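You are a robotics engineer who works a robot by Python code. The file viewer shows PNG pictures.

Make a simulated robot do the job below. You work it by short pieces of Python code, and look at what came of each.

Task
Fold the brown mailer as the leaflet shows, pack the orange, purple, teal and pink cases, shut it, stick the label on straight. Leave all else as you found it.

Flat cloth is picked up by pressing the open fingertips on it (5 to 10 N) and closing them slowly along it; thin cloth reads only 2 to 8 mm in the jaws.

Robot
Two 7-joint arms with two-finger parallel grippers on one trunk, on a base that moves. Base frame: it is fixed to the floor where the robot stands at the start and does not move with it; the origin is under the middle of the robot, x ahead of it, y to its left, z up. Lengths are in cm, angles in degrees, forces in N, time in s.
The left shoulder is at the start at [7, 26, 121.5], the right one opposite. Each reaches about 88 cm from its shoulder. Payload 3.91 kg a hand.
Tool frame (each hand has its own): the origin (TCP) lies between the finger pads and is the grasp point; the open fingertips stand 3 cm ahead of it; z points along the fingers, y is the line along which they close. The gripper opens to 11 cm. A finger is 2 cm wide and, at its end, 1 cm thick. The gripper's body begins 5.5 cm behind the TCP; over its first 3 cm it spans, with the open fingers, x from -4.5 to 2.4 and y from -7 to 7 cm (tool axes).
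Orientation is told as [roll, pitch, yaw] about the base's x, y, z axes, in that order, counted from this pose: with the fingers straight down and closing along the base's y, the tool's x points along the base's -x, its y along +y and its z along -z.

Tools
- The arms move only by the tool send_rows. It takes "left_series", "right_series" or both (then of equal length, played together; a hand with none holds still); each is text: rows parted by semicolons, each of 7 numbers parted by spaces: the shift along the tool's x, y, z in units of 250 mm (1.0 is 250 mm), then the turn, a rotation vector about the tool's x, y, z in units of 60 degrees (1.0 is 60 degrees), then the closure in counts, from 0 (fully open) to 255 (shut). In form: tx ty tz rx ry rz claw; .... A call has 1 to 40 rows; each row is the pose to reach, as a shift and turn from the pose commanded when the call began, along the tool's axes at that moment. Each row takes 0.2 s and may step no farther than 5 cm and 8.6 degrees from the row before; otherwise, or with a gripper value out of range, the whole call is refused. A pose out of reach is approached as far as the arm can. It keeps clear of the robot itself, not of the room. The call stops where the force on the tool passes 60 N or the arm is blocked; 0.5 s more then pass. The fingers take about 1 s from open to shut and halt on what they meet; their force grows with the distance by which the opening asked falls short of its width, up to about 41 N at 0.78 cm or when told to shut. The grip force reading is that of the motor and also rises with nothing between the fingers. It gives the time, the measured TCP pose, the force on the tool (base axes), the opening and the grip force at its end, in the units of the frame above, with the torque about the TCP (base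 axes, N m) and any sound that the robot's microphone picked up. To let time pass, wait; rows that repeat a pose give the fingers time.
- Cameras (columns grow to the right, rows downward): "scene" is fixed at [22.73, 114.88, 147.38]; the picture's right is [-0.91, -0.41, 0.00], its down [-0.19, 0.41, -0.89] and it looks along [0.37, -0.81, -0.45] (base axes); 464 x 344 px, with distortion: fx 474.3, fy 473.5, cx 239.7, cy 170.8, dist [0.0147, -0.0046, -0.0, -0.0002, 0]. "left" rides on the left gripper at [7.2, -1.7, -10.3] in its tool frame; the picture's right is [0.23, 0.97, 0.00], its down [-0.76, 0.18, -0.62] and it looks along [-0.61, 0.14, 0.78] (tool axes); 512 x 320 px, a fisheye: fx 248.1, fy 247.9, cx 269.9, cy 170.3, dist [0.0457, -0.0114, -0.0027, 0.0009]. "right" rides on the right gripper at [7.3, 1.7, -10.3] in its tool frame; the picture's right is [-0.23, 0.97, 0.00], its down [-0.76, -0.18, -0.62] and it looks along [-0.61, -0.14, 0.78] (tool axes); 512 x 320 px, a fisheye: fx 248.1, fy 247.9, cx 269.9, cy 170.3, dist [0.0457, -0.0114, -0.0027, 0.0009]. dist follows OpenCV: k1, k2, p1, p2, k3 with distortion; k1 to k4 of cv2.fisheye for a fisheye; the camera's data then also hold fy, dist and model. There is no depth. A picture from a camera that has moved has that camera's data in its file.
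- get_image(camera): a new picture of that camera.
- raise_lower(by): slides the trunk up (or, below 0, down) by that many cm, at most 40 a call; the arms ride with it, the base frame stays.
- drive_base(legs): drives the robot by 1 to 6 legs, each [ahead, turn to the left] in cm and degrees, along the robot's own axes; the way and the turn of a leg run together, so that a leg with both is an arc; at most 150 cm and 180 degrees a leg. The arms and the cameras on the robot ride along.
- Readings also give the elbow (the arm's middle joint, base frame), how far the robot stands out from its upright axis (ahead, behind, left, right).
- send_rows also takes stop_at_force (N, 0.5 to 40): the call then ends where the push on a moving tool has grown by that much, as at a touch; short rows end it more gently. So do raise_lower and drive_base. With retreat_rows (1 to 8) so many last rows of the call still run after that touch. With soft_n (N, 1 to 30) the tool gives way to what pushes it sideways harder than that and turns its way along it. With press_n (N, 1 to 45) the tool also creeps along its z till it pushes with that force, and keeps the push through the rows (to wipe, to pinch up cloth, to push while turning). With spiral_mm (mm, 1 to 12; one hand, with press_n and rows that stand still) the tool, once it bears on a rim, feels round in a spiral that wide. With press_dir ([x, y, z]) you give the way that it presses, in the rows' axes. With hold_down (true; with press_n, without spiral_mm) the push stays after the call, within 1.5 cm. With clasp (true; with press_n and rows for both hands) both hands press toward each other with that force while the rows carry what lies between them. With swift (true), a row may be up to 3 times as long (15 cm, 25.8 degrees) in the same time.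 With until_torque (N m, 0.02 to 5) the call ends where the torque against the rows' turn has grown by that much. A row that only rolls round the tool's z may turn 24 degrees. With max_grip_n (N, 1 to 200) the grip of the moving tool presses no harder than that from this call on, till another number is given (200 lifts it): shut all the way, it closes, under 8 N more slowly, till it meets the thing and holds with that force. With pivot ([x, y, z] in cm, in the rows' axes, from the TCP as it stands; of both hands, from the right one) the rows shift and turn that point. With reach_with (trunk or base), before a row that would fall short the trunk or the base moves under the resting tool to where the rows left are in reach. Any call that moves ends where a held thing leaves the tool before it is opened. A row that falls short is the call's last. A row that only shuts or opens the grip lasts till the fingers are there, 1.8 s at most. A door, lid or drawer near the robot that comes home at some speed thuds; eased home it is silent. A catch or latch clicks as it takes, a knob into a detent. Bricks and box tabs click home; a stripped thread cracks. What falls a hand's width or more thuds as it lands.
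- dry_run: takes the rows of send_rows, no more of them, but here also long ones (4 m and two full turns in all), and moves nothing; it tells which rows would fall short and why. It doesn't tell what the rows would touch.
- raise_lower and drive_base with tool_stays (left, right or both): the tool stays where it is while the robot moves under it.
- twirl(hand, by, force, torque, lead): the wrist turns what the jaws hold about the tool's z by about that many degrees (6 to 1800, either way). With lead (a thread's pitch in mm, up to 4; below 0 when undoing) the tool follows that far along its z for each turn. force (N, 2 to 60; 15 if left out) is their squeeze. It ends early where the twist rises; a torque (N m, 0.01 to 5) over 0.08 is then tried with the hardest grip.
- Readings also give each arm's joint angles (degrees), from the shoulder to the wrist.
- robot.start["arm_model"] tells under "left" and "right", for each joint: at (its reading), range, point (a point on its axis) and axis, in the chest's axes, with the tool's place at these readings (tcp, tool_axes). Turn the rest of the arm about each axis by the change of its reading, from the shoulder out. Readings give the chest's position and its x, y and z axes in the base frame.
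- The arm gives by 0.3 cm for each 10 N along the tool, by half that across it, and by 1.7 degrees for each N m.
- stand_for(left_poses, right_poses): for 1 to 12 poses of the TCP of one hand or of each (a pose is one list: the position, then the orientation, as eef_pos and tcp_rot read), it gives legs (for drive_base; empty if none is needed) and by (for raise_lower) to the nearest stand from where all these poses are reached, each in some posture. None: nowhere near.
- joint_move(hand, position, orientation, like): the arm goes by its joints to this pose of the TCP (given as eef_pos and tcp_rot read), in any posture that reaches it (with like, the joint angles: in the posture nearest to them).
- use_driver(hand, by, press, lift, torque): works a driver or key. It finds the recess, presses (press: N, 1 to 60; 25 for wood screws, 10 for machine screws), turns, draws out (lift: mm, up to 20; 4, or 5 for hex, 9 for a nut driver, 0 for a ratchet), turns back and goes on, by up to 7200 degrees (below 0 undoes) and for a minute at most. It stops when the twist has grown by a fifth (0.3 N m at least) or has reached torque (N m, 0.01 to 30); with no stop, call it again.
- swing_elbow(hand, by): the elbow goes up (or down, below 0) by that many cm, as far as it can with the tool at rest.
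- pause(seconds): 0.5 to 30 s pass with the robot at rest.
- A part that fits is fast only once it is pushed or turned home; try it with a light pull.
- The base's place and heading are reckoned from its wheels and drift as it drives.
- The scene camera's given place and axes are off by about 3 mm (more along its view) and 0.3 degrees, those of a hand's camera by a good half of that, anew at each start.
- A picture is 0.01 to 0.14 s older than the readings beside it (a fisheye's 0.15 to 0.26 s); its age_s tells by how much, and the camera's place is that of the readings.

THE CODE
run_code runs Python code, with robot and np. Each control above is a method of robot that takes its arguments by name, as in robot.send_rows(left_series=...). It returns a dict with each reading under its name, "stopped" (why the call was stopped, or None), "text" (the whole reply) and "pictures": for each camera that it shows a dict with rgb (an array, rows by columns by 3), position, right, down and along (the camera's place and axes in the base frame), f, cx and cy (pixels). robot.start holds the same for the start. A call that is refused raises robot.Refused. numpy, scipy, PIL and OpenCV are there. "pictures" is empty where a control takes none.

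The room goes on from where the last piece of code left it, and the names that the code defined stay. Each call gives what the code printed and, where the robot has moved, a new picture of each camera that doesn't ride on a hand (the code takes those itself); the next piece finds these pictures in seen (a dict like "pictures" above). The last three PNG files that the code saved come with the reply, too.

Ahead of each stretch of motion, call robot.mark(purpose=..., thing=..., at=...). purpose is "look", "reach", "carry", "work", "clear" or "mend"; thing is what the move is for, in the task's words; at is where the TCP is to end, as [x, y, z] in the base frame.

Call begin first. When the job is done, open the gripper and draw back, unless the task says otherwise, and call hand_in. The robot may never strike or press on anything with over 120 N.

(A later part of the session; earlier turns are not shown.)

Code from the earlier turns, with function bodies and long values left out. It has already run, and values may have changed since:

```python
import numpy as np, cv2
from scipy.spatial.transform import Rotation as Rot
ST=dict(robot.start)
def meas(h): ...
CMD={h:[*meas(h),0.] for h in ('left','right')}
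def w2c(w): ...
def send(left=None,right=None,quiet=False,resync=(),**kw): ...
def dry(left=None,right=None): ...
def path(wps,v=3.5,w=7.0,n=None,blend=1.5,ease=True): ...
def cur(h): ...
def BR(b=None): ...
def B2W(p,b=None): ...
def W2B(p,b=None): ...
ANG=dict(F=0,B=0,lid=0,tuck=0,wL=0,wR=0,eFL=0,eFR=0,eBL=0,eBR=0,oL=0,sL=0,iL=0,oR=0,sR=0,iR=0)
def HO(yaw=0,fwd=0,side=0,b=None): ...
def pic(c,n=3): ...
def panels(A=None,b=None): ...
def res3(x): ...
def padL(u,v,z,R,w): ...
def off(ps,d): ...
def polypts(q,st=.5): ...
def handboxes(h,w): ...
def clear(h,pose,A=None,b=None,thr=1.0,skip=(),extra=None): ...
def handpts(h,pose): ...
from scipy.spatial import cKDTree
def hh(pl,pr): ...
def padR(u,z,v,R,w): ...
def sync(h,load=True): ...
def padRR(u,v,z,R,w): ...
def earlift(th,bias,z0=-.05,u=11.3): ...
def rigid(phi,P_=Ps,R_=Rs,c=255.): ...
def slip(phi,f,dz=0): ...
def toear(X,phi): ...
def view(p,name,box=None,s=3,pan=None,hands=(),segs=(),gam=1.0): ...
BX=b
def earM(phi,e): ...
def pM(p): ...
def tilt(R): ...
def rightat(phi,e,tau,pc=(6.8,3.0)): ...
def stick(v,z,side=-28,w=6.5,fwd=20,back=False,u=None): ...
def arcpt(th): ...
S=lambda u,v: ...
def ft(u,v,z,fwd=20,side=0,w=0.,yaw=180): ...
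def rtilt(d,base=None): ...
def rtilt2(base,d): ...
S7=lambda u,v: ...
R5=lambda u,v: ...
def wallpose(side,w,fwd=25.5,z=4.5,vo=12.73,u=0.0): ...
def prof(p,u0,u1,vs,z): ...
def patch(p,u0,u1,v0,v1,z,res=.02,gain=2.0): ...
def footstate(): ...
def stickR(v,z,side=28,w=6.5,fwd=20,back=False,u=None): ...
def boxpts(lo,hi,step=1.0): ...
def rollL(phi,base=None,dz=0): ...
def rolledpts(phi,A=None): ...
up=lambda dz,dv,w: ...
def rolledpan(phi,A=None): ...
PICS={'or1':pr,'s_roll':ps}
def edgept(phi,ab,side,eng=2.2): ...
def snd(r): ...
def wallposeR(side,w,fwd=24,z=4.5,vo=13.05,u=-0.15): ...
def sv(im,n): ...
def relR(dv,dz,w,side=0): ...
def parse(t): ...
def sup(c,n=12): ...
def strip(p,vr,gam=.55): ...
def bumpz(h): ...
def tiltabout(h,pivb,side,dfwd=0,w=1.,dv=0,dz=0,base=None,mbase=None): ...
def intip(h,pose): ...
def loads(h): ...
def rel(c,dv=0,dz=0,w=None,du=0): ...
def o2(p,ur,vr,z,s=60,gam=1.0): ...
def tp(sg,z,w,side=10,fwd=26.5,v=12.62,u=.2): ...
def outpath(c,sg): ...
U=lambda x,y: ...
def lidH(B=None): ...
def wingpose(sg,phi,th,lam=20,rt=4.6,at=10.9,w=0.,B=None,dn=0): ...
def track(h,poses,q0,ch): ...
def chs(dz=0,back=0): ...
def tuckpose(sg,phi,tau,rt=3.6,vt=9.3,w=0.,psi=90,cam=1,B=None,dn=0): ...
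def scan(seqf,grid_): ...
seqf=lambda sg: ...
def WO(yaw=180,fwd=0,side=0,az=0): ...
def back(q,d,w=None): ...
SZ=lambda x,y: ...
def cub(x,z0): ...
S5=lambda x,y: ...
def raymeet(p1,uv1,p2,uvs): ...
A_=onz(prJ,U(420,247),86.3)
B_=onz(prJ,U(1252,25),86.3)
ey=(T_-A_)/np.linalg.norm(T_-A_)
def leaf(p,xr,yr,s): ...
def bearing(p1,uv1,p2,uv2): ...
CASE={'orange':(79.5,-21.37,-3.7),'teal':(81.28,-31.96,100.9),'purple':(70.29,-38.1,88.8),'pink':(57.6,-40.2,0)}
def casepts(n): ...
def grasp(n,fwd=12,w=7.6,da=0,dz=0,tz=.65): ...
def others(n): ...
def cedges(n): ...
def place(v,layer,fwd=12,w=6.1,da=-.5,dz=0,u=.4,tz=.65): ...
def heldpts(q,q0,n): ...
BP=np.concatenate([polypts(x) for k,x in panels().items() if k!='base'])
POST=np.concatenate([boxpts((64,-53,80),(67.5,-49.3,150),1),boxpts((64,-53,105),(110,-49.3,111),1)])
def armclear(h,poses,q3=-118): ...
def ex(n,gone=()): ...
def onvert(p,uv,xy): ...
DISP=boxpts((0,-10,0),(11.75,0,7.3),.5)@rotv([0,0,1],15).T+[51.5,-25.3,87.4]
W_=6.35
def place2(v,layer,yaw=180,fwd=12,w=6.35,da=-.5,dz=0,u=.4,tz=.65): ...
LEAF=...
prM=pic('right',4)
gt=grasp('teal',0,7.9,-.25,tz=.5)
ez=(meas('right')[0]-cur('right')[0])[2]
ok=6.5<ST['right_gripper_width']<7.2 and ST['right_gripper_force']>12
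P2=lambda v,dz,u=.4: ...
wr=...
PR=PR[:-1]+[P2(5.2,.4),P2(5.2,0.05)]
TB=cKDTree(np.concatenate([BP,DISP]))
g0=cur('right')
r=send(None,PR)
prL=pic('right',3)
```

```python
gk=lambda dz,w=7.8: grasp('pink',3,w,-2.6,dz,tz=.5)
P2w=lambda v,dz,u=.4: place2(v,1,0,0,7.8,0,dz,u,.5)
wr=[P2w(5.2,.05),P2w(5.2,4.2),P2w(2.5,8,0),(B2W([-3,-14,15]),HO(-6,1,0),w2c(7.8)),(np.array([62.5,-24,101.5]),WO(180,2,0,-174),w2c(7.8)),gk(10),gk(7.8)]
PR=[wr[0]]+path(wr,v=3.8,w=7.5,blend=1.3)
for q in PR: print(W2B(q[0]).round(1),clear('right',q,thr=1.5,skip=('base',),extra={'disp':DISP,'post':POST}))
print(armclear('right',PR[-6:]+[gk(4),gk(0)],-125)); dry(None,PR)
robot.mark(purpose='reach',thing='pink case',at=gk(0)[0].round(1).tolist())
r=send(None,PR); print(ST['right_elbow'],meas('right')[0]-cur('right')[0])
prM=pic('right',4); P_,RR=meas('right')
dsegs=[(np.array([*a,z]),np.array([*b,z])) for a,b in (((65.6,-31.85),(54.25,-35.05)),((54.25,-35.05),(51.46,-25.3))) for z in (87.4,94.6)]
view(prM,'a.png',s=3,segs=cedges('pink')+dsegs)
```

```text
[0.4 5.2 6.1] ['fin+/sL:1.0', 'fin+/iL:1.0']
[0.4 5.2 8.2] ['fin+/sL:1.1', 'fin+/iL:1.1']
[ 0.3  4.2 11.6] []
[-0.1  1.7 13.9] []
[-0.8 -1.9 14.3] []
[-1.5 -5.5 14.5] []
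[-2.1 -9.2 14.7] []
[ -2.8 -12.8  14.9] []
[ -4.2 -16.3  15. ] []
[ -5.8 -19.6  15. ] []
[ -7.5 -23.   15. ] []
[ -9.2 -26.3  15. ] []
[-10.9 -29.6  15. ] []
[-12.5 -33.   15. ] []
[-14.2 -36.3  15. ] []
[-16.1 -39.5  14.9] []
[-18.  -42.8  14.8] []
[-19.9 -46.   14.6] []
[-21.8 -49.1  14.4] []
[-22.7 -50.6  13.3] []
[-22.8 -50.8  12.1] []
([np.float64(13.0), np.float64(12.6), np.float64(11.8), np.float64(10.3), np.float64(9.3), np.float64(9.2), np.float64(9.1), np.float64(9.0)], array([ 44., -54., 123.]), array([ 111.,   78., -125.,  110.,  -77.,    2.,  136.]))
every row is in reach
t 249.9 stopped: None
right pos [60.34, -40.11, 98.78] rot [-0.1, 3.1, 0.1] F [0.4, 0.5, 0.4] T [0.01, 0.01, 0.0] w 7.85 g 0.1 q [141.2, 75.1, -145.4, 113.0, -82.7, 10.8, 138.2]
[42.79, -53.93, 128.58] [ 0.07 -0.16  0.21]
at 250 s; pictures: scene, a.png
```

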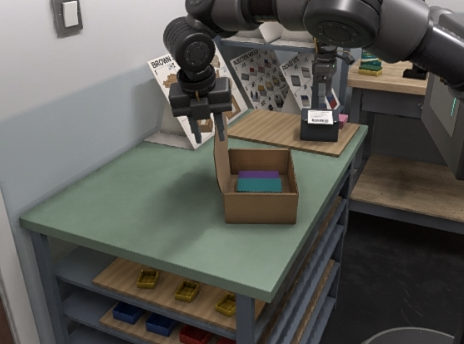

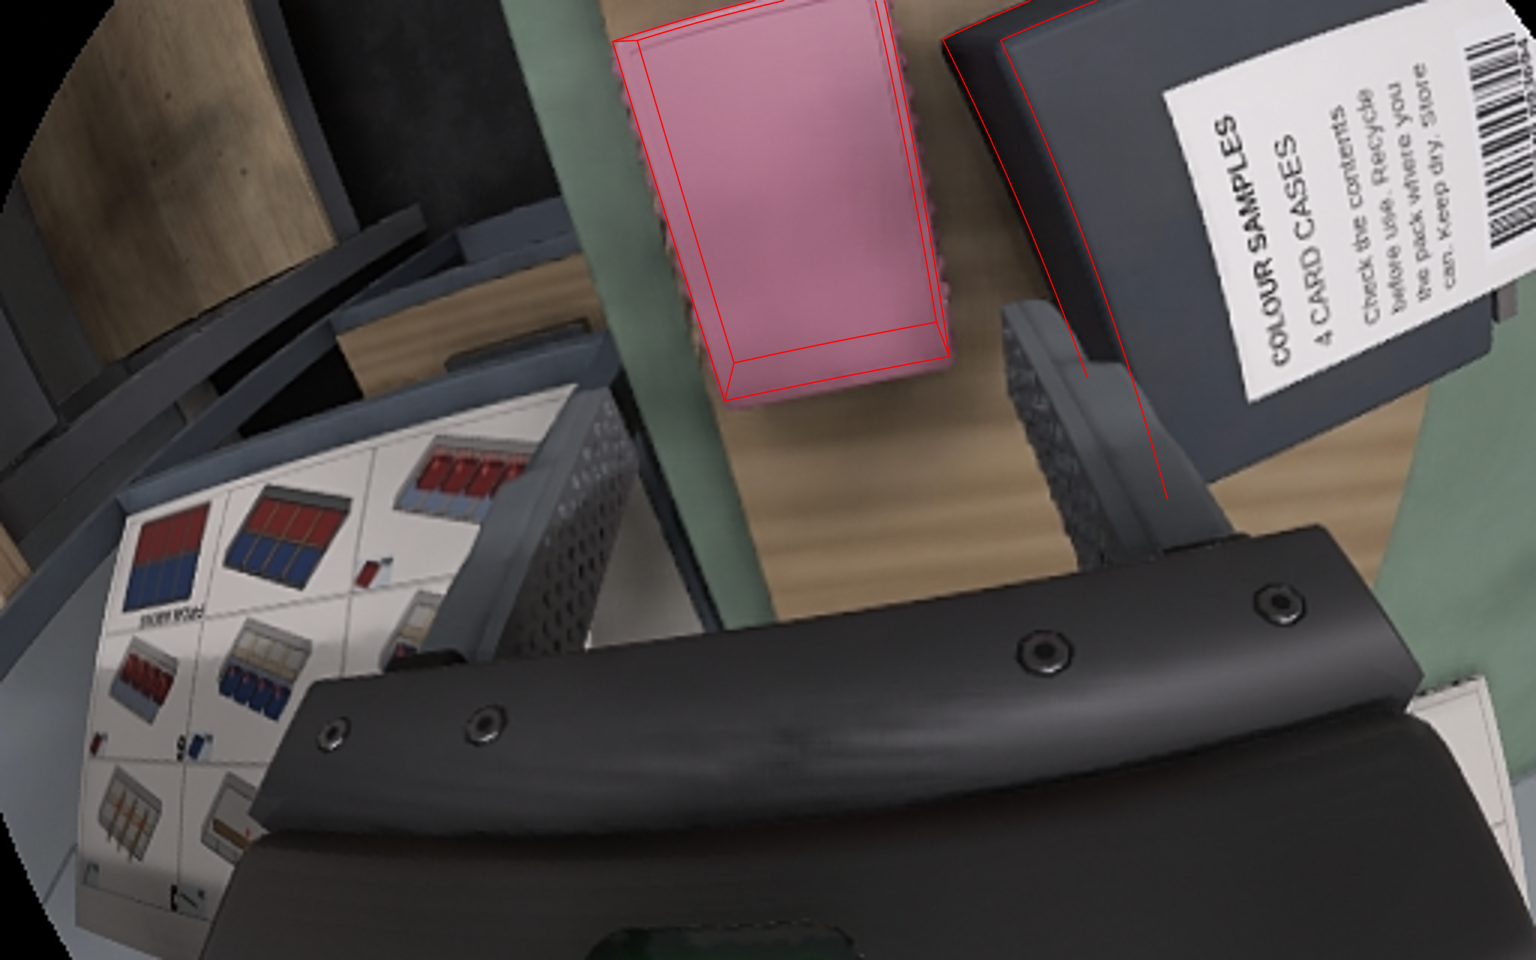

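```python
PICS['label']=prM
CASE['pink']=(57.55,-39.83,-180.)
PR=[gk(dz) for dz in (6.8,4.8,2.8,1.2,.3,0)]+[gk(0,W_)]*2
r=send(None,PR); ez=(meas('right')[0]-cur('right')[0]); print(ez,ST['right_elbow'])
ok=6.5<ST['right_gripper_width']<7.2 and ST['right_gripper_force']>12; print('held',ok)
P3=lambda v,dz,u=.4: place2(v,1,180,3,W_,-2.6,dz,u,.5)
g0=cur('right')
lift=lambda dz,dx,az: (g0[0]+[dx,-.15*min(dz,1),dz],WO(180,3,0,az),w2c(W_))
wr=[g0,lift(4.5,.5,-180),lift(10,1.5,-178),(np.array([64,-33,102.3]),WO(180,3,0,-135),w2c(W_)),(np.array([66.5,-20,102.3]),WO(180,3,0,-78),w2c(W_)),(B2W([-3.2,-20,15.5]),WO(180,3,0,-18),w2c(W_)),P3(-6.5,8.3,-.2),P3(-5.2,4.5),P3(-5.2,0)]
PR=path(wr,v=3.5,w=8.0,blend=1.0); PR=PR[:-1]+[P3(-5.2,.5),P3(-5.2,0.1)]
TB=cKDTree(np.concatenate([BP,DISP,POST]))
for q in PR: print(W2B(q[0]).round(1),round(TB.query(heldpts(q,g0,'pink'))[0].min(),1),clear('right',q,thr=1.5,skip=('base',),extra={'disp':DISP,'post':POST}))
print(len(PR),armclear('right',PR[:10],-135)); dry(None,PR)
```

```text
t 252.4 stopped: None
right pos [60.41, -40.05, 90.86] rot [-0.1, 3.1, 0.0] F [-0.5, 0.2, -0.4] T [0.0, 0.01, 0.03] w 6.92 g 24.0 q [118.2, 76.8, -134.1, 110.1, -74.5, 2.4, 136.8]
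[ 0.11 -0.22  0.09] [44.1, -53.65, 124.73]
held True
[-22.5 -50.8   6.2] 1.6 ['fin+/disp:1.4']
[-22.1 -51.1   9.7] 1.7 []
[-21.6 -51.3  13. ] 2.3 []
[-20.8 -50.8  14.5] 3.4 []
[-19.9 -49.7  14.8] 3.6 []
[-19.1 -48.7  15.1] 3.5 []
[-18.2 -47.7  15.4] 3.7 []
[-17.3 -46.6  15.6] 4.0 []
[-16.4 -45.5  15.8] 4.2 []
[-15.4 -44.   15.9] 4.2 []
[-14.4 -42.4  15.9] 4.2 []
[-13.4 -40.9  15.9] 4.2 []
[-12.3 -39.4  15.9] 4.2 []
[-11.3 -37.8  15.9] 4.2 []
[-10.3 -36.3  15.9] 4.2 []
[ -9.3 -34.7  15.9] 4.2 []
[ -8.5 -32.8  15.8] 4.5 []
[ -7.7 -30.8  15.8] 5.1 []
[ -6.8 -28.8  15.7] 6.2 []
[ -6.  -26.9  15.7] 7.9 []
[ -5.2 -24.9  15.6] 9.5 []
[ -4.4 -23.   15.6] 7.6 []
[ -3.6 -21.   15.5] 6.0 []
[ -3.2 -18.7  15.4] 4.6 []
[ -3.1 -16.1  15.2] 3.7 []
[ -3.1 -13.4  14.9] 3.6 []
[ -3.  -10.8  14.7] 3.6 []
[-3.  -8.2 14.5] 3.4 []
[-2.8 -6.1 13.1] 3.1 []
[-2.4 -5.2  9.9] 3.0 []
[-2.4 -5.2  7.3] 2.8 []
[-2.4 -5.2  6.6] 2.8 []
[-2.4 -5.2  6.2] 2.7 []
33 ([np.float64(9.0), np.float64(8.7), np.float64(8.5), np.float64(9.0), np.float64(9.6), np.float64(10.2), np.float64(10.8), np.float64(11.3), np.float64(11.8), np.float64(12.4)], array([ 49., -47., 134.]), array([ 131.,   59., -135.,  113.,  -77.,   16.,   99.]))
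right hand would fall short: row 26 (row 26: joint 5, 7 at its end (1 is at the shoulder); short by 1.5 cm and 187.0 degrees; another posture of the arm reaches the last pose; with reach_with the robot looks for a place from which the rows are in reach)
at 252 s; pictures: scene
```

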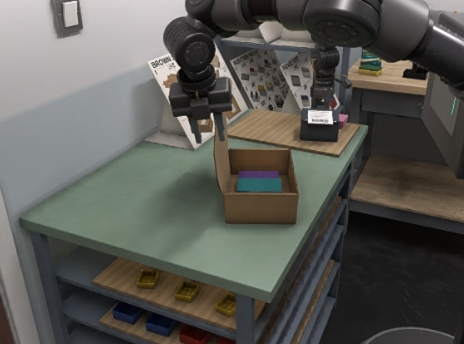

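```python
def rows(h,poses):
    p0,R0_,_=CMD[h]; out=[]; prev=np.zeros(3)
    for p,R,c in poses:
        t=R0_.T@(np.array(p)-p0)/25; r=np.degrees(Rot.from_matrix(R0_.T@R).as_rotvec()); n=np.linalg.norm(r)
        if n>90:
            r2=r*(n-360)/n
            if np.linalg.norm(r2-prev)<np.linalg.norm(r-prev): r=r2
        prev=r
        out.append(' '.join('%.5f'%x for x in (*t,*(r/60)))+' %.1f'%c)
    return '; '.join(out)
d=dry(None,PR)
if 'every row' in d['text']:
    robot.mark(purpose='carry',thing='pink case',at=PR[-1][0].round(1).tolist())
    r=send(None,PR); snd(r); print(W2B(meas('right')[0]))
    prL=pic('right',3); view(prL,'a.png',s=2,pan=panels())
```

```text
every row is in reach
t 259.3 stopped: None
right pos [61.54, 9.93, 93.0] rot [-0.1, 3.1, -157.4] F [-0.3, -0.4, 3.3] T [-0.07, 0.08, -0.03] w 6.92 g 24.3 q [108.3, 3.3, -124.2, 97.2, -54.8, 11.1, -3.8]
SOUND: []
[-2.32 -5.29  6.56]
at 259 s; pictures: scene, a.png
```

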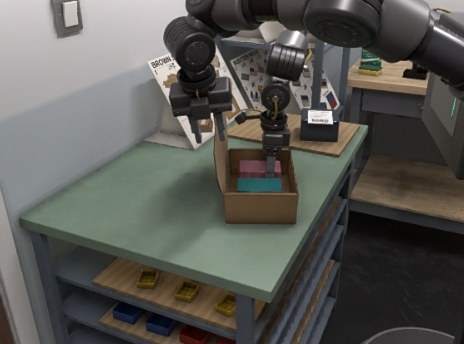

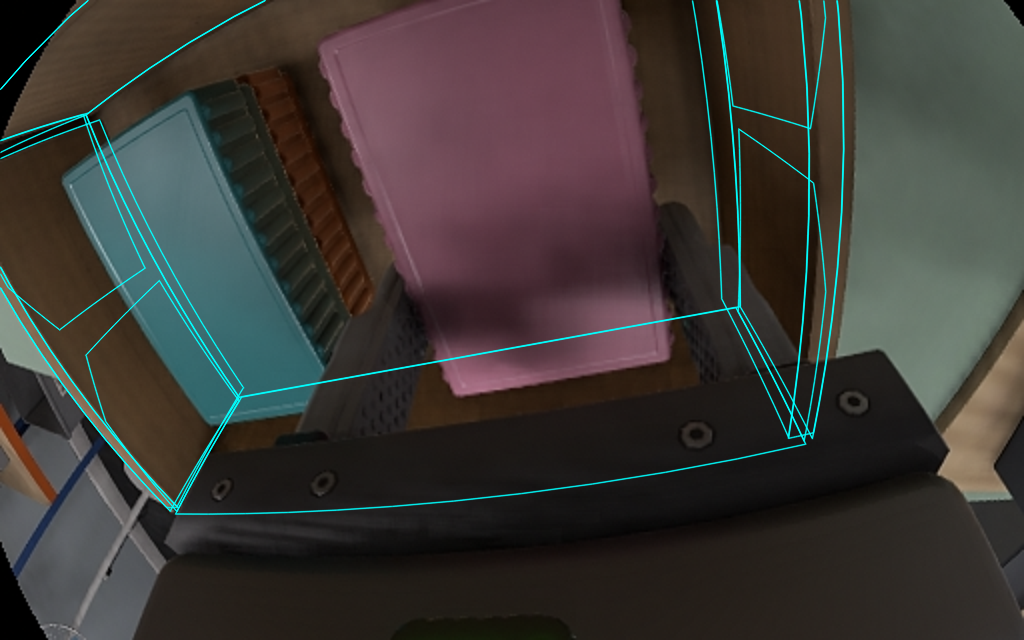

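```python
P3w=lambda v,dz,u=.4: place2(v,1,180,3,7.8,-2.6,dz,u,.5)
preR=back(wingpose(-1,-6.5,0,20),5.2,3.5)
wr=[P3w(-5.2,.2),P3w(-5.2,4.6),(B2W([-2.4,-9,16]),HO(192,4,4),w2c(6)),(B2W([-1,-15.5,22]),HO(215,4,12),w2c(4.2)),(B2W([3,-19,26.3]),HO(240,2,17),w2c(3.5)),(B2W([7.5,-19.5,27]),HO(260,-2,19),w2c(3.5)),preR]
PR=[wr[0]]+path(wr,v=3.4,w=7.3,blend=1.3)
for q in PR: print(W2B(q[0]).round(1),clear('right',q,thr=1.6,skip=('base',)))
print(hh([cur('left')]*4,PR[-4:])); d=dry(None,PR)
if 'every row' in d['text']:
    robot.mark(purpose='reach',thing='lid wings of the brown mailer',at=PR[-1][0].round(1).tolist())
    r=send(None,PR); snd(r)
    plW=pic('left',4); prW=pic('right',4); psW=pic('scene',6)
    view(plW,'a.png',s=3,pan=panels()); view(prW,'b.png',s=3,pan=panels()); view(psW,'c.png',(160,20,360,235),5,pan=panels())
```

```text
[-2.4 -5.2  6.3] ['fin+/sR:1.0', 'tip+/iR:1.6', 'fin+/iR:1.0']
[-2.4 -5.2  8. ] ['tip+/sR:1.6', 'fin+/sR:1.0', 'tip+/iR:1.6', 'fin+/iR:1.0']
[-2.4 -5.7 11.1] ['tip+/sR:1.2', 'tip+/iR:1.2']
[-2.4 -7.4 13.8] []
[-2.3 -9.3 16.2] []
[ -1.9 -11.2  18.1] []
[ -1.5 -13.1  19.8] []
[ -1.1 -15.   21.5] []
[ -0.2 -16.2  22.9] []
[  0.9 -17.2  24.1] []
[  2.  -18.2  25.3] []
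[  3.2 -18.9  26.2] []
[  4.7 -19.2  26.6] []
[  6.3 -19.4  26.8] []
[  8.1 -19.4  26.8] []
[ 10.  -19.3  26.2] []
[ 10.9 -19.2  26. ] []
[26.7, 26.5, 26.3, 26.2]
every row is in reach
t 263.2 stopped: None
right pos [79.12, 2.16, 112.38] rot [-6.8, 19.8, -69.5] F [0.7, 0.3, 0.7] T [0.02, -0.02, 0.0] w 3.52 g 0.0 q [118.6, 6.6, -145.8, 50.2, -46.6, 73.3, -126.8]
SOUND: []
at 263 s; pictures: scene, a.png, b.png, c.png
```

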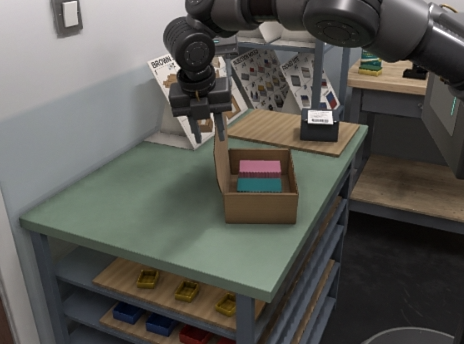

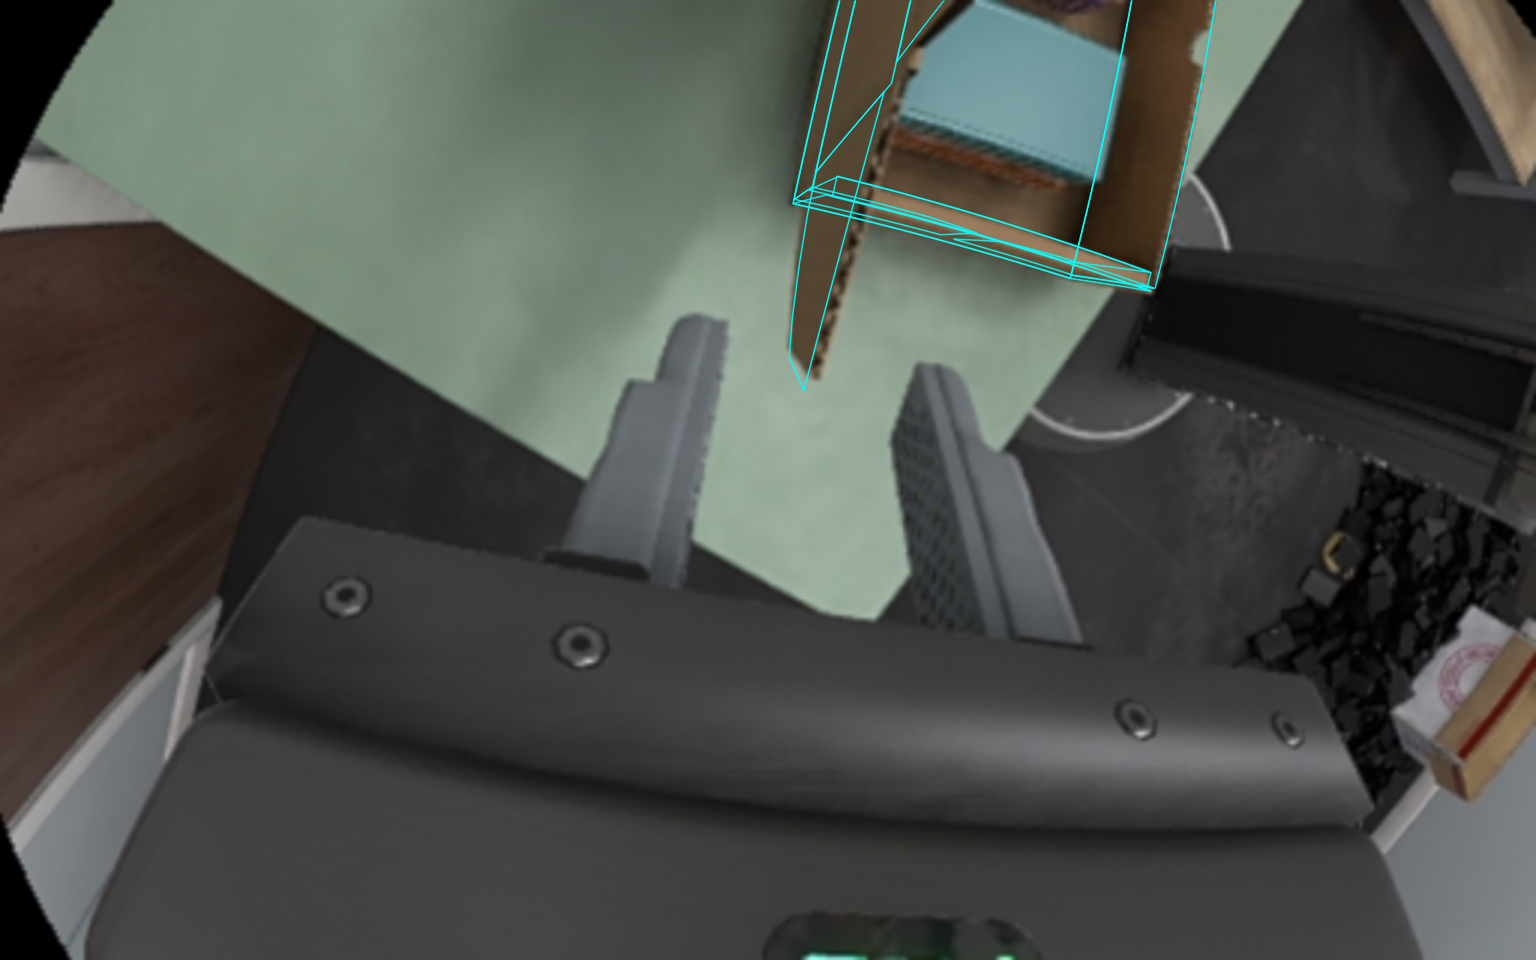

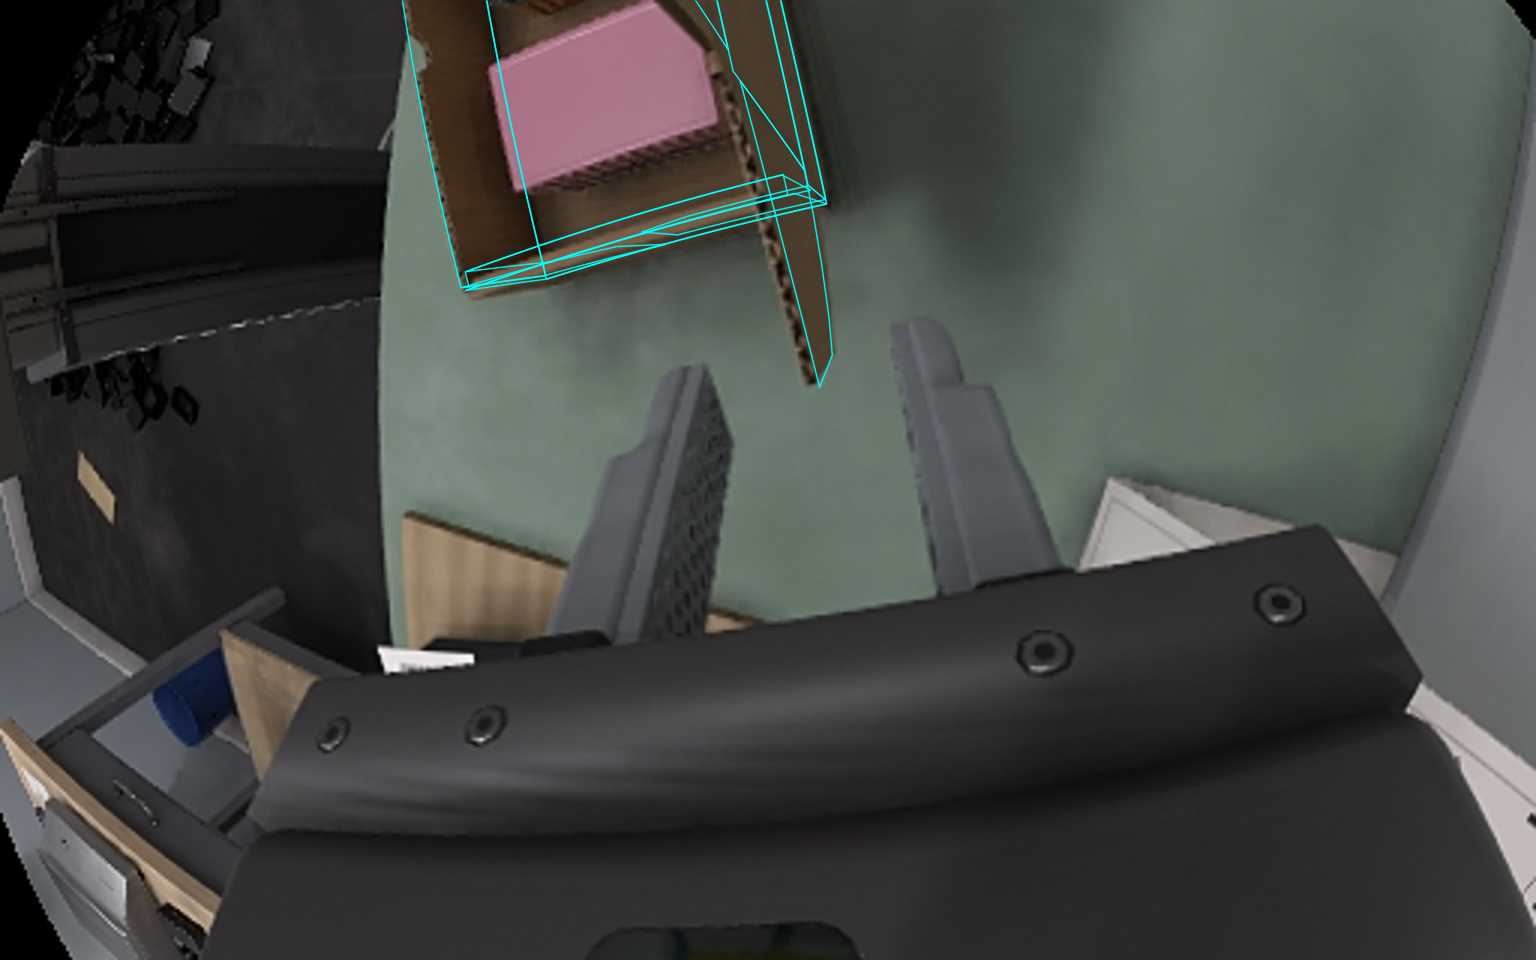

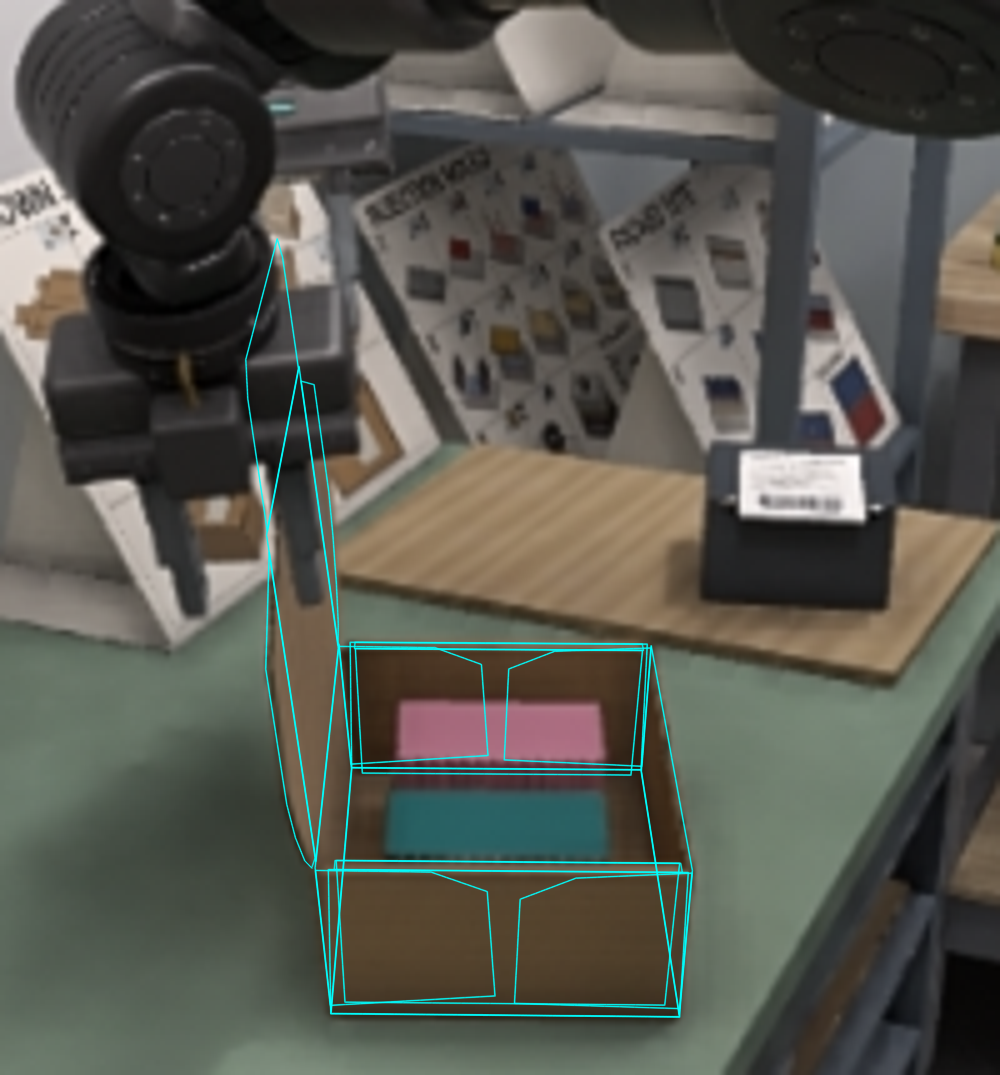

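```python
ANG.update(B=86,lid=-1.6); BX['c']=B2W([0,-.08,0]); PH0=-5.6
def WP(sg,phi,th,w=0.,lam=13): return wingpose(sg,phi,th,lam,4.7,11.0,w)
def wseq(sg):
    c=cur('left' if sg>0 else 'right')
    a=path([c,back(WP(sg,PH0,0,3.5,15),2.5),WP(sg,PH0,0,3.5)],v=1.8,w=4,blend=.6,n=5); a=[(p,R,c[2]) for p,R,_ in a[:3]]+[(a[3][0],a[3][1],w2c(2.2)),(a[4][0],a[4][1],w2c(1.2)),WP(sg,PH0,0),WP(sg,PH0,0)]
    b=[WP(sg,PH0,t) for t in (3,9,16,24,32,40,48,56,64,72,80,87,93,96,97)]
    c_=[WP(sg,f,97) for f in (-3,2,8,14,20,26,32,37,42,45.5,47)]
    return a,b,c_
aL,bL,cL=wseq(1); aR,bR,cR=wseq(-1)
dry(aL+bL+cL,aR+bR+cR)
for q,f,t in ((aL[-1],PH0,0),(bL[6],PH0,48),(bL[-1],PH0,97),(cL[-1],47,97)): print(clear('left',q,{'lid':f+4,'wL':t},thr=2,skip=('wL','wR')))
print(hh([bL[-1],cL[-1]],[bR[-1],cR[-1]]))
```

```text
left hand would fall short: row 31, 32, 33 (row 31: the arm would meet the robot's body; short by 0.4 cm and 2.0 degrees; the last pose is in reach with the trunk moved by 5.0 cm; with reach_with the robot looks for a place from which the rows are in reach)
right hand would fall short: row 33 (row 33: joint 3, 5 at its end (1 is at the shoulder); short by 0.5 cm and 2.0 degrees; another posture of the arm reaches the last pose; with reach_with the robot looks for a place from which the rows are in reach)
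['cam/tuck:1.7']
[]
[]
[]
[9.8, 9.8]
at 263 s; pictures: scene
```

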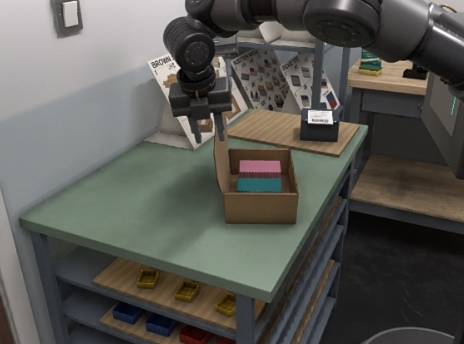

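```python
HD=np.array([np.cos(np.radians(16.2)),np.sin(np.radians(16.2)),0])
def sh(ps,b,dz=0): return [(p+HD*b-[0,0,dz],R,c) for p,R,c in ps]
def wfull(sg,b,dz,end=55):
    s=[WP(sg,PH0,t) for t in (0,30,60,97)]+sh([WP(sg,PH0,97)],b/2,dz/2)
    s+=sh([WP(sg,f,97) for f in (PH0,5,15,25,35,42,48,52,end)]+[back(WP(sg,end,97),3.5)],b,dz); return s
for b,dz in ((10,0),(10,-6),(12,-10)):
    print(b,dz); dry(wfull(1,b,dz),wfull(-1,b,dz))
for b,dz in ((10,0),(10,-6)):
  for sg,h in ((1,'left'),(-1,'right')):
    for cam in (1,-1):
        seq=[tuckpose(sg,f,t,cam=cam) for f,t in ((52,0),(52,35),(55,70),(62,100),(68,100))]
        best=None
        for q0 in ([110,20,-120,90,-60,20,0],[60,40,-60,90,-60,-60,0],[60,60,-90,100,0,60,0],[60,60,-90,100,0,-60,60],[40,30,-20,100,60,-60,-60],[110,40,-120,90,-60,60,90],[110,40,-120,90,-60,60,-90]):
            o=track(h,seq,q0,chs(dz,b)); e=max(e2 for _,_,e2 in o)+max(e1 for _,e1,_ in o)
            if e<.5: print(b,dz,h,cam,o[0][0].round().astype(int).tolist(),o[-1][0].round().astype(int).tolist())
```

```text
10 0
left hand would fall short: row 14, 15 (row 14: joint 2, 3, 5 at its end (1 is at the shoulder); short by 0.4 cm and 2.0 degrees; another posture of the arm reaches the last pose; with reach_with the robot looks for a place from which the rows are in reach)
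right hand would fall short: row 15 (row 15: the arm would meet the other arm; short by 1.3 cm and 0.0 degrees; another posture of the arm reaches the last pose; with reach_with the robot looks for a place from which the rows are in reach)
10 -6
left hand would fall short: row 15 (row 15: the arm would meet the robot's body; short by 3.1 cm and 0.0 degrees; another posture of the arm reaches the last pose; with reach_with the robot looks for a place from which the rows are in reach)
12 -10
left hand would fall short: row 6 (row 6: joint 3 at its end (1 is at the shoulder); short by 1.4 cm and 0.0 degrees; another posture of the arm reaches the last pose; with reach_with the robot looks for a place from which the rows are in reach)
right hand would fall short: row 6 (row 6: joint 3 at its end (1 is at the shoulder); short by 3.1 cm and 0.0 degrees; another posture of the arm reaches the last pose; with reach_with the robot looks for a place from which the rows are in reach)
10 0 left 1 [69, 49, -86, 101, 0, 31, 20] [70, 44, -108, 92, 20, 35, -97]
10 0 left 1 [43, 37, -35, 99, -46, 26, 2] [45, 41, -58, 91, -25, 35, -118]
10 0 left 1 [67, 49, -82, 101, -3, 31, 18] [68, 44, -104, 92, 17, 36, -99]
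10 0 left 1 [77, 48, -101, 101, 11, 31, 24] [76, 41, -121, 91, 32, 34, -91]
10 0 left 1 [40, 31, -23, 98, -58, 23, -2] [40, 37, -46, 90, -38, 33, -124]
10 0 left 1 [78, 48, -102, 101, 12, 31, 24] [77, 41, -122, 91, 33, 34, -91]
10 0 left 1 [50, 43, -51, 100, -30, 29, 8] [53, 44, -74, 92, -11, 36, -111]
10 0 left -1 [38, 20, -6, 95, -77, 15, 172] [34, 29, -25, 87, -60, 26, 46]
10 0 left -1 [38, 20, -6, 95, -77, 15, 172] [34, 29, -25, 87, -60, 26, 46]
10 0 right 1 [71, 43, -80, 82, -16, 56, 13] [72, 37, -108, 72, 22, 61, -89]
10 0 right 1 [58, 33, -42, 74, -65, 47, -15] [61, 37, -75, 71, -30, 60, -123]
10 0 right 1 [73, 43, -85, 83, -9, 57, 17] [73, 37, -112, 71, 29, 60, -85]
10 0 right 1 [79, 43, -100, 83, 9, 57, 27] [75, 33, -123, 67, 48, 58, -72]
10 0 right 1 [56, 29, -32, 71, -76, 41, -22] [58, 35, -66, 68, -45, 58, -133]
10 0 right 1 [79, 43, -100, 83, 9, 57, 27] [75, 33, -123, 67, 48, 58, -72]
10 0 right 1 [58, 34, -45, 75, -61, 48, -13] [62, 37, -77, 72, -26, 61, -120]
10 0 right -1 [56, 30, -35, 72, -74, 43, 160] [59, 36, -68, 69, -41, 59, 50]
10 0 right -1 [58, 34, -45, 75, -61, 48, 166] [62, 37, -77, 72, -26, 61, 60]
10 -6 left 1 [75, 50, -84, 105, -3, 29, 26] [75, 47, -103, 99, 14, 32, -94]
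10 -6 left 1 [48, 36, -30, 103, -50, 23, 10] [46, 42, -50, 98, -31, 30, -113]
10 -6 left 1 [72, 50, -80, 105, -6, 29, 25] [72, 47, -99, 99, 11, 32, -96]
10 -6 left 1 [82, 50, -96, 105, 6, 29, 29] [81, 45, -115, 98, 24, 31, -91]
10 -6 left 1 [44, 29, -18, 101, -63, 19, 6] [41, 36, -36, 96, -45, 28, -119]
10 -6 left 1 [84, 50, -99, 105, 9, 29, 30] [83, 45, -118, 98, 27, 31, -89]
10 -6 left 1 [55, 44, -48, 104, -32, 26, 15] [55, 46, -68, 99, -15, 32, -106]
10 -6 right 1 [74, 44, -77, 86, -18, 54, 18] [77, 41, -105, 80, 16, 58, -88]
10 -6 right 1 [60, 33, -36, 78, -68, 44, -8] [62, 39, -66, 77, -37, 56, -120]
10 -6 right 1 [77, 45, -82, 86, -11, 55, 22] [79, 40, -110, 79, 23, 57, -84]
10 -6 right 1 [83, 45, -95, 87, 4, 55, 30] [83, 38, -121, 77, 38, 55, -75]
10 -6 right 1 [58, 28, -25, 74, -80, 37, -14] [58, 35, -53, 74, -54, 52, -130]
10 -6 right 1 [84, 45, -98, 86, 7, 55, 32] [83, 37, -123, 76, 42, 55, -73]
10 -6 right 1 [61, 34, -40, 79, -63, 46, -6] [63, 40, -70, 78, -31, 56, -116]
10 -6 right -1 [60, 31, -33, 77, -71, 42, 170] [61, 38, -63, 77, -41, 55, 57]
10 -6 right -1 [60, 33, -36, 78, -67, 44, 172] [62, 39, -66, 77, -36, 56, 61]
at 263 s; pictures: scene
```

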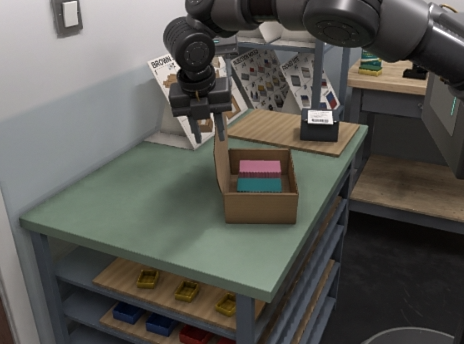

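```python
robot.mark(purpose='work',thing='lid wings of the brown mailer',at=bR[-1][0].round(1).tolist())
r=send(aL,aR); snd(r)
okw=all(.1<ST[h+'_gripper_width']<.4 for h in ('left','right')); print('pinched',okw)
if okw:
    r=send(bL,bR); snd(r)
    for h in ('left','right'): print(h,(W2B(meas(h)[0])-W2B(cur(h)[0])).round(2),(np.array(ST[h+'_ft_force'])@BR()).round(1),(np.array(ST[h+'_torque'])@BR()).round(2))
plW=pic('left',4); prW=pic('right',4); psW=pic('scene',6); A=dict(wL=97,wR=97)
view(plW,'a.png',s=3,pan=panels(A)); view(prW,'b.png',s=3,pan=panels(A)); view(psW,'c.png',(160,20,360,235),5,pan=panels(A));
```

```text
t 265.2 stopped: None
left pos [64.54, 35.48, 107.71] rot [5.9, 12.9, 114.0] F [0.0, -0.6, 0.1] T [0.08, -0.21, -0.02] w 0.17 g 40.7 q [118.6, 17.1, -127.5, 74.5, -58.0, 44.3, -110.6]
right pos [77.73, 3.58, 107.89] rot [-5.8, 13.1, -68.6] F [0.9, -0.9, -0.5] T [-0.02, 0.11, -0.06] w 0.17 g 41.2 q [116.3, 5.4, -139.8, 55.6, -54.6, 60.6, -128.6]
SOUND: []
pinched True
t 268.7 stopped: None
left pos [61.78, 27.76, 108.41] rot [-0.9, 6.9, -151.0] F [1.3, -3.7, -2.2] T [0.13, -0.07, -0.33] w 0.17 g 40.7 q [120.8, 9.3, -116.4, 89.7, -70.4, 23.6, 1.5]
right pos [70.4, 7.2, 108.52] rot [0.0, 7.0, -163.9] F [-1.3, 4.4, 2.6] T [0.1, 0.31, 0.29] w 0.17 g 40.8 q [118.4, 9.3, -115.1, 82.9, -71.3, 23.5, -17.3]
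SOUND: []
left [ 0.01 -0.08  0.12] [-0.2 -3.9 -2.2] [ 0.09 -0.11 -0.33]
right [0.02 0.06 0.23] [0.5 4.6 2.6] [0.21 0.25 0.29]
at 269 s; pictures: scene, a.png, b.png, c.png
```

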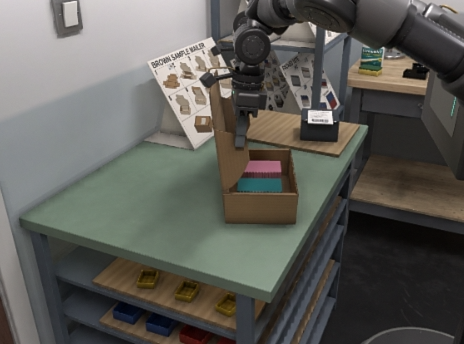

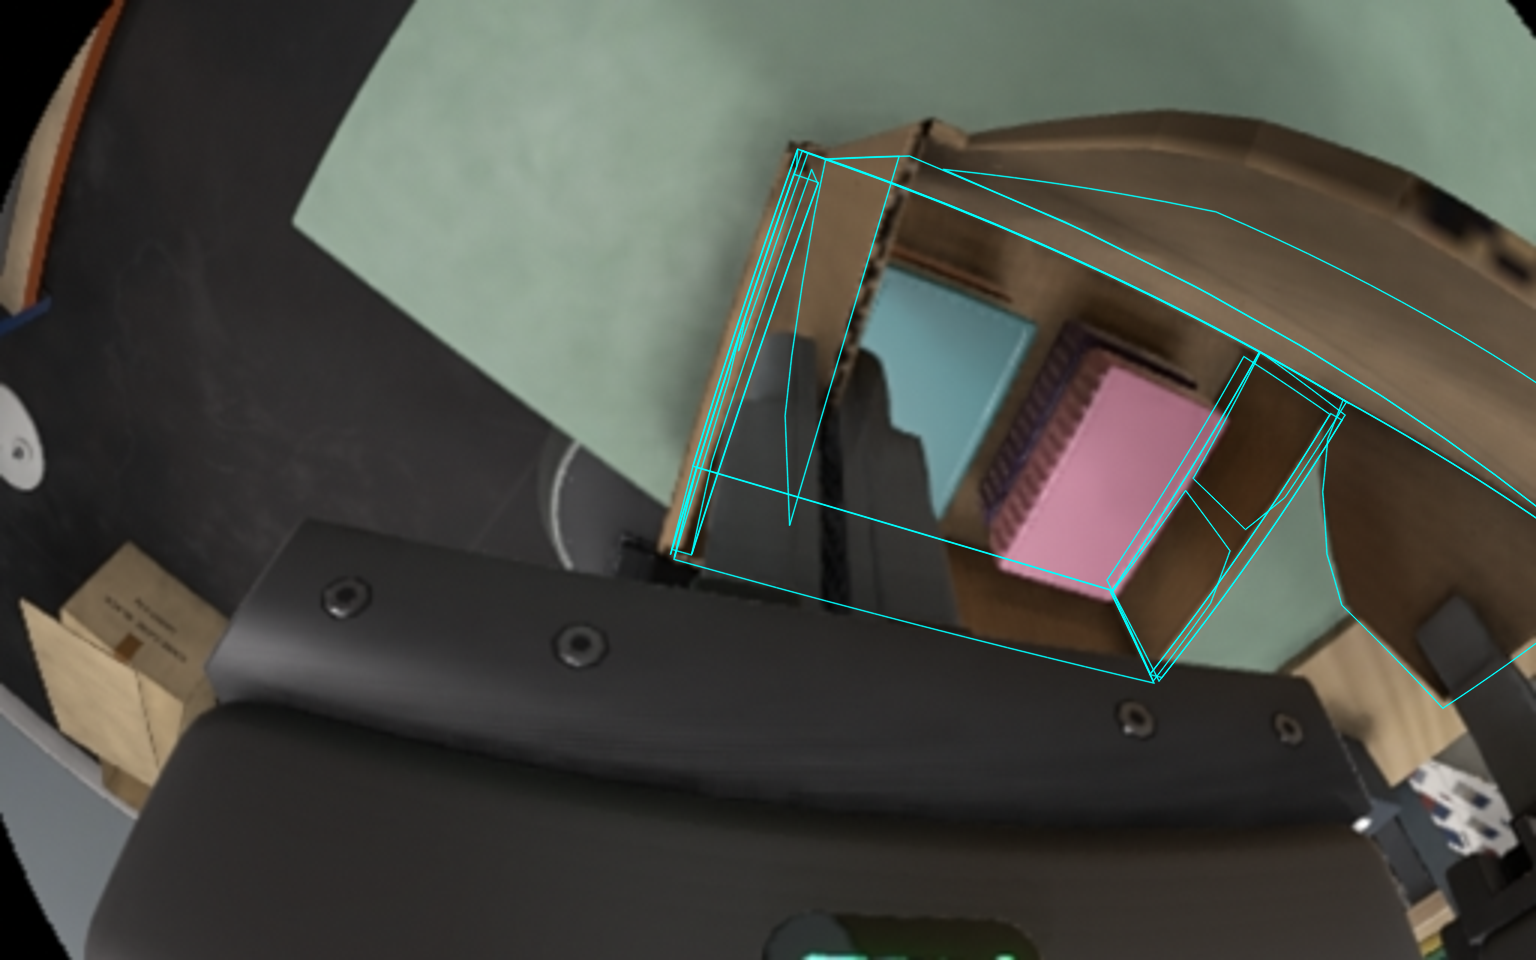

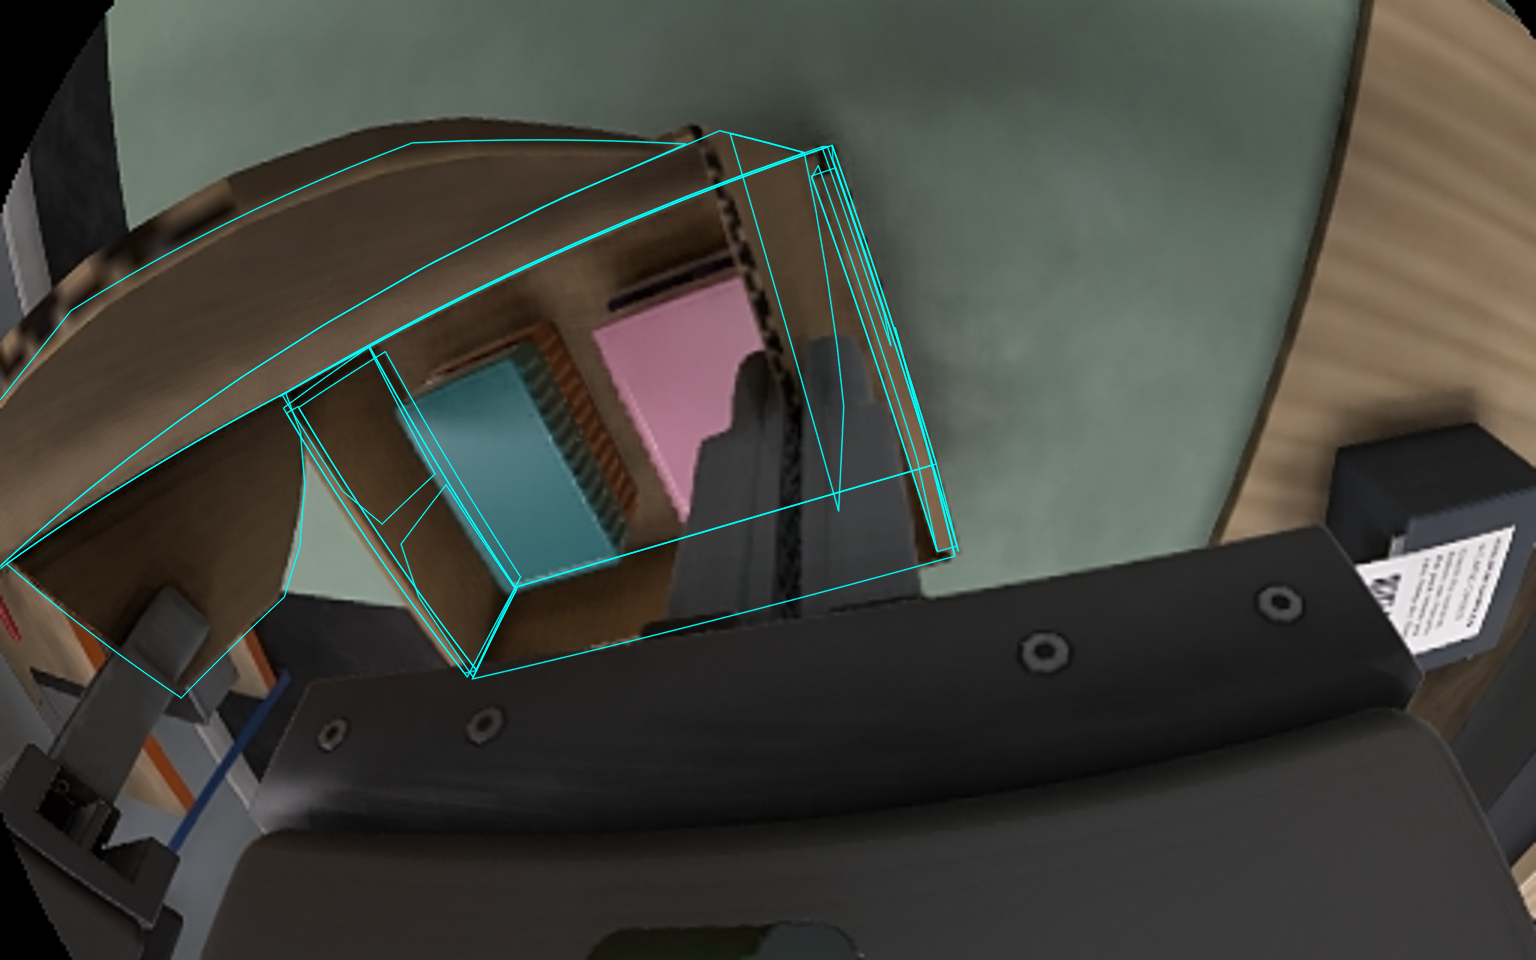

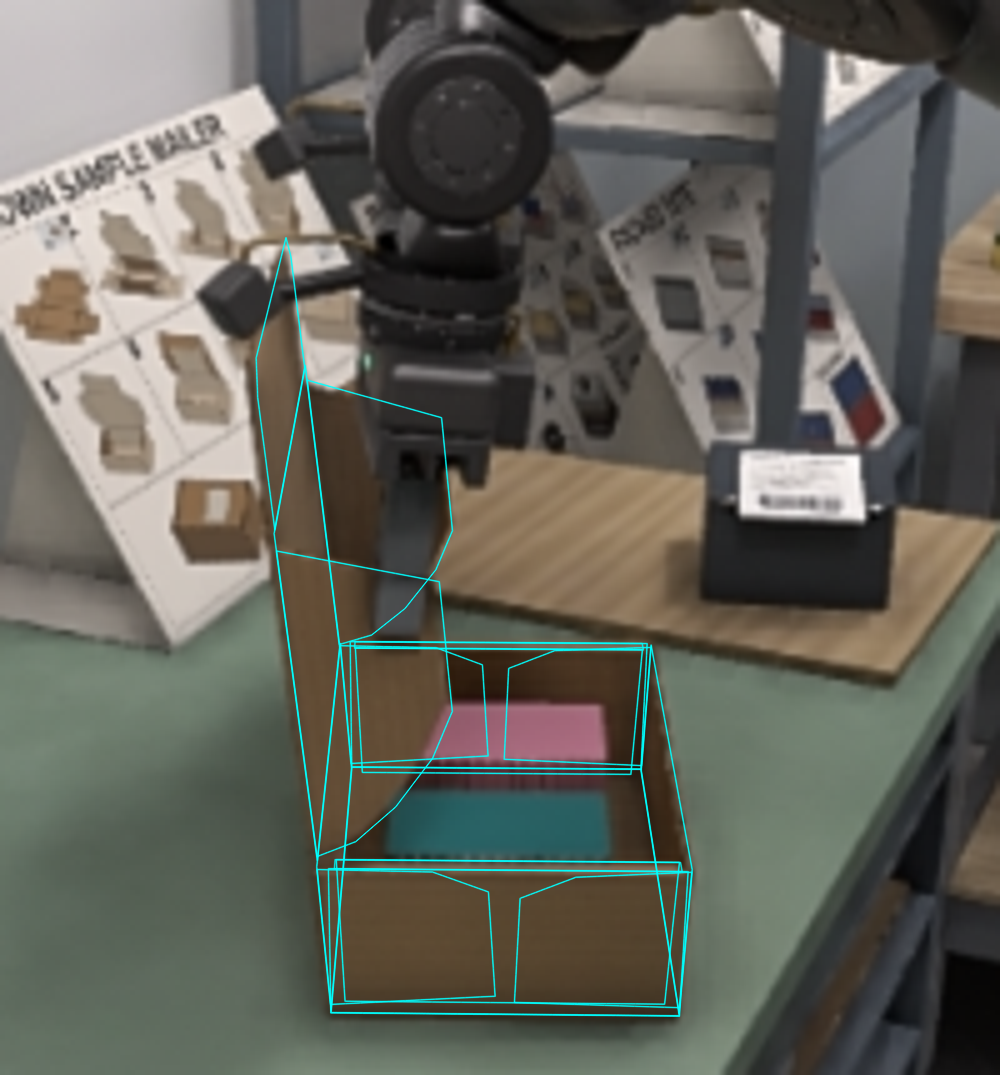

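```python
def slid(q,du,dv): return (q[0]+BR()@np.array([du,dv,0]),q[1],q[2])
def w2seq(sg,DU,DV,end):
    phs=np.array([-3.5,1,7,13,19,24.5,30,35,39.5,44,47.5,50.5,52])*(end/52); fr=np.array([0,0,0,.03,.1,.21,.35,.5,.65,.79,.9,.975,1])
    return [slid(off([WP(sg,f,97)],[0,-sg*.08,0])[0],DU*k,DV*k) for f,k in zip(phs,fr)]
for DU,DV,end in ((10,3,52),(12,3,52),(12,5,54),(14,4,55)):
    L_=w2seq(1,DU,DV,end); R_=w2seq(-1,DU,DV,end); print(DU,DV,end)
    dry(L_+[back(L_[-1],3.2,2)],R_+[back(R_[-1],3.2,2)])
```

```text
10 3 52
left hand would fall short: row 14 (row 14: joint 3, 5 at its end (1 is at the shoulder); short by 3.3 cm and 1.0 degrees; another posture of the arm reaches the last pose; with reach_with the robot looks for a place from which the rows are in reach)
right hand would fall short: row 14 (row 14: the arm would meet the other arm; short by 0.8 cm and 0.0 degrees; another posture of the arm reaches the last pose; with reach_with the robot looks for a place from which the rows are in reach)
12 3 52
every row is in reach
12 5 54
left hand would fall short: row 13, 14 (row 13: joint 3, 5 at its end (1 is at the shoulder); short by 0.4 cm and 2.0 degrees; another posture of the arm reaches the last pose; with reach_with the robot looks for a place from which the rows are in reach)
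14 4 55
left hand would fall short: row 14 (row 14: joint 3, 5 at its end (1 is at the shoulder); short by 2.8 cm and 0.0 degrees; another posture of the arm reaches the last pose; with reach_with the robot looks for a place from which the rows are in reach)
at 269 s; pictures: scene
```

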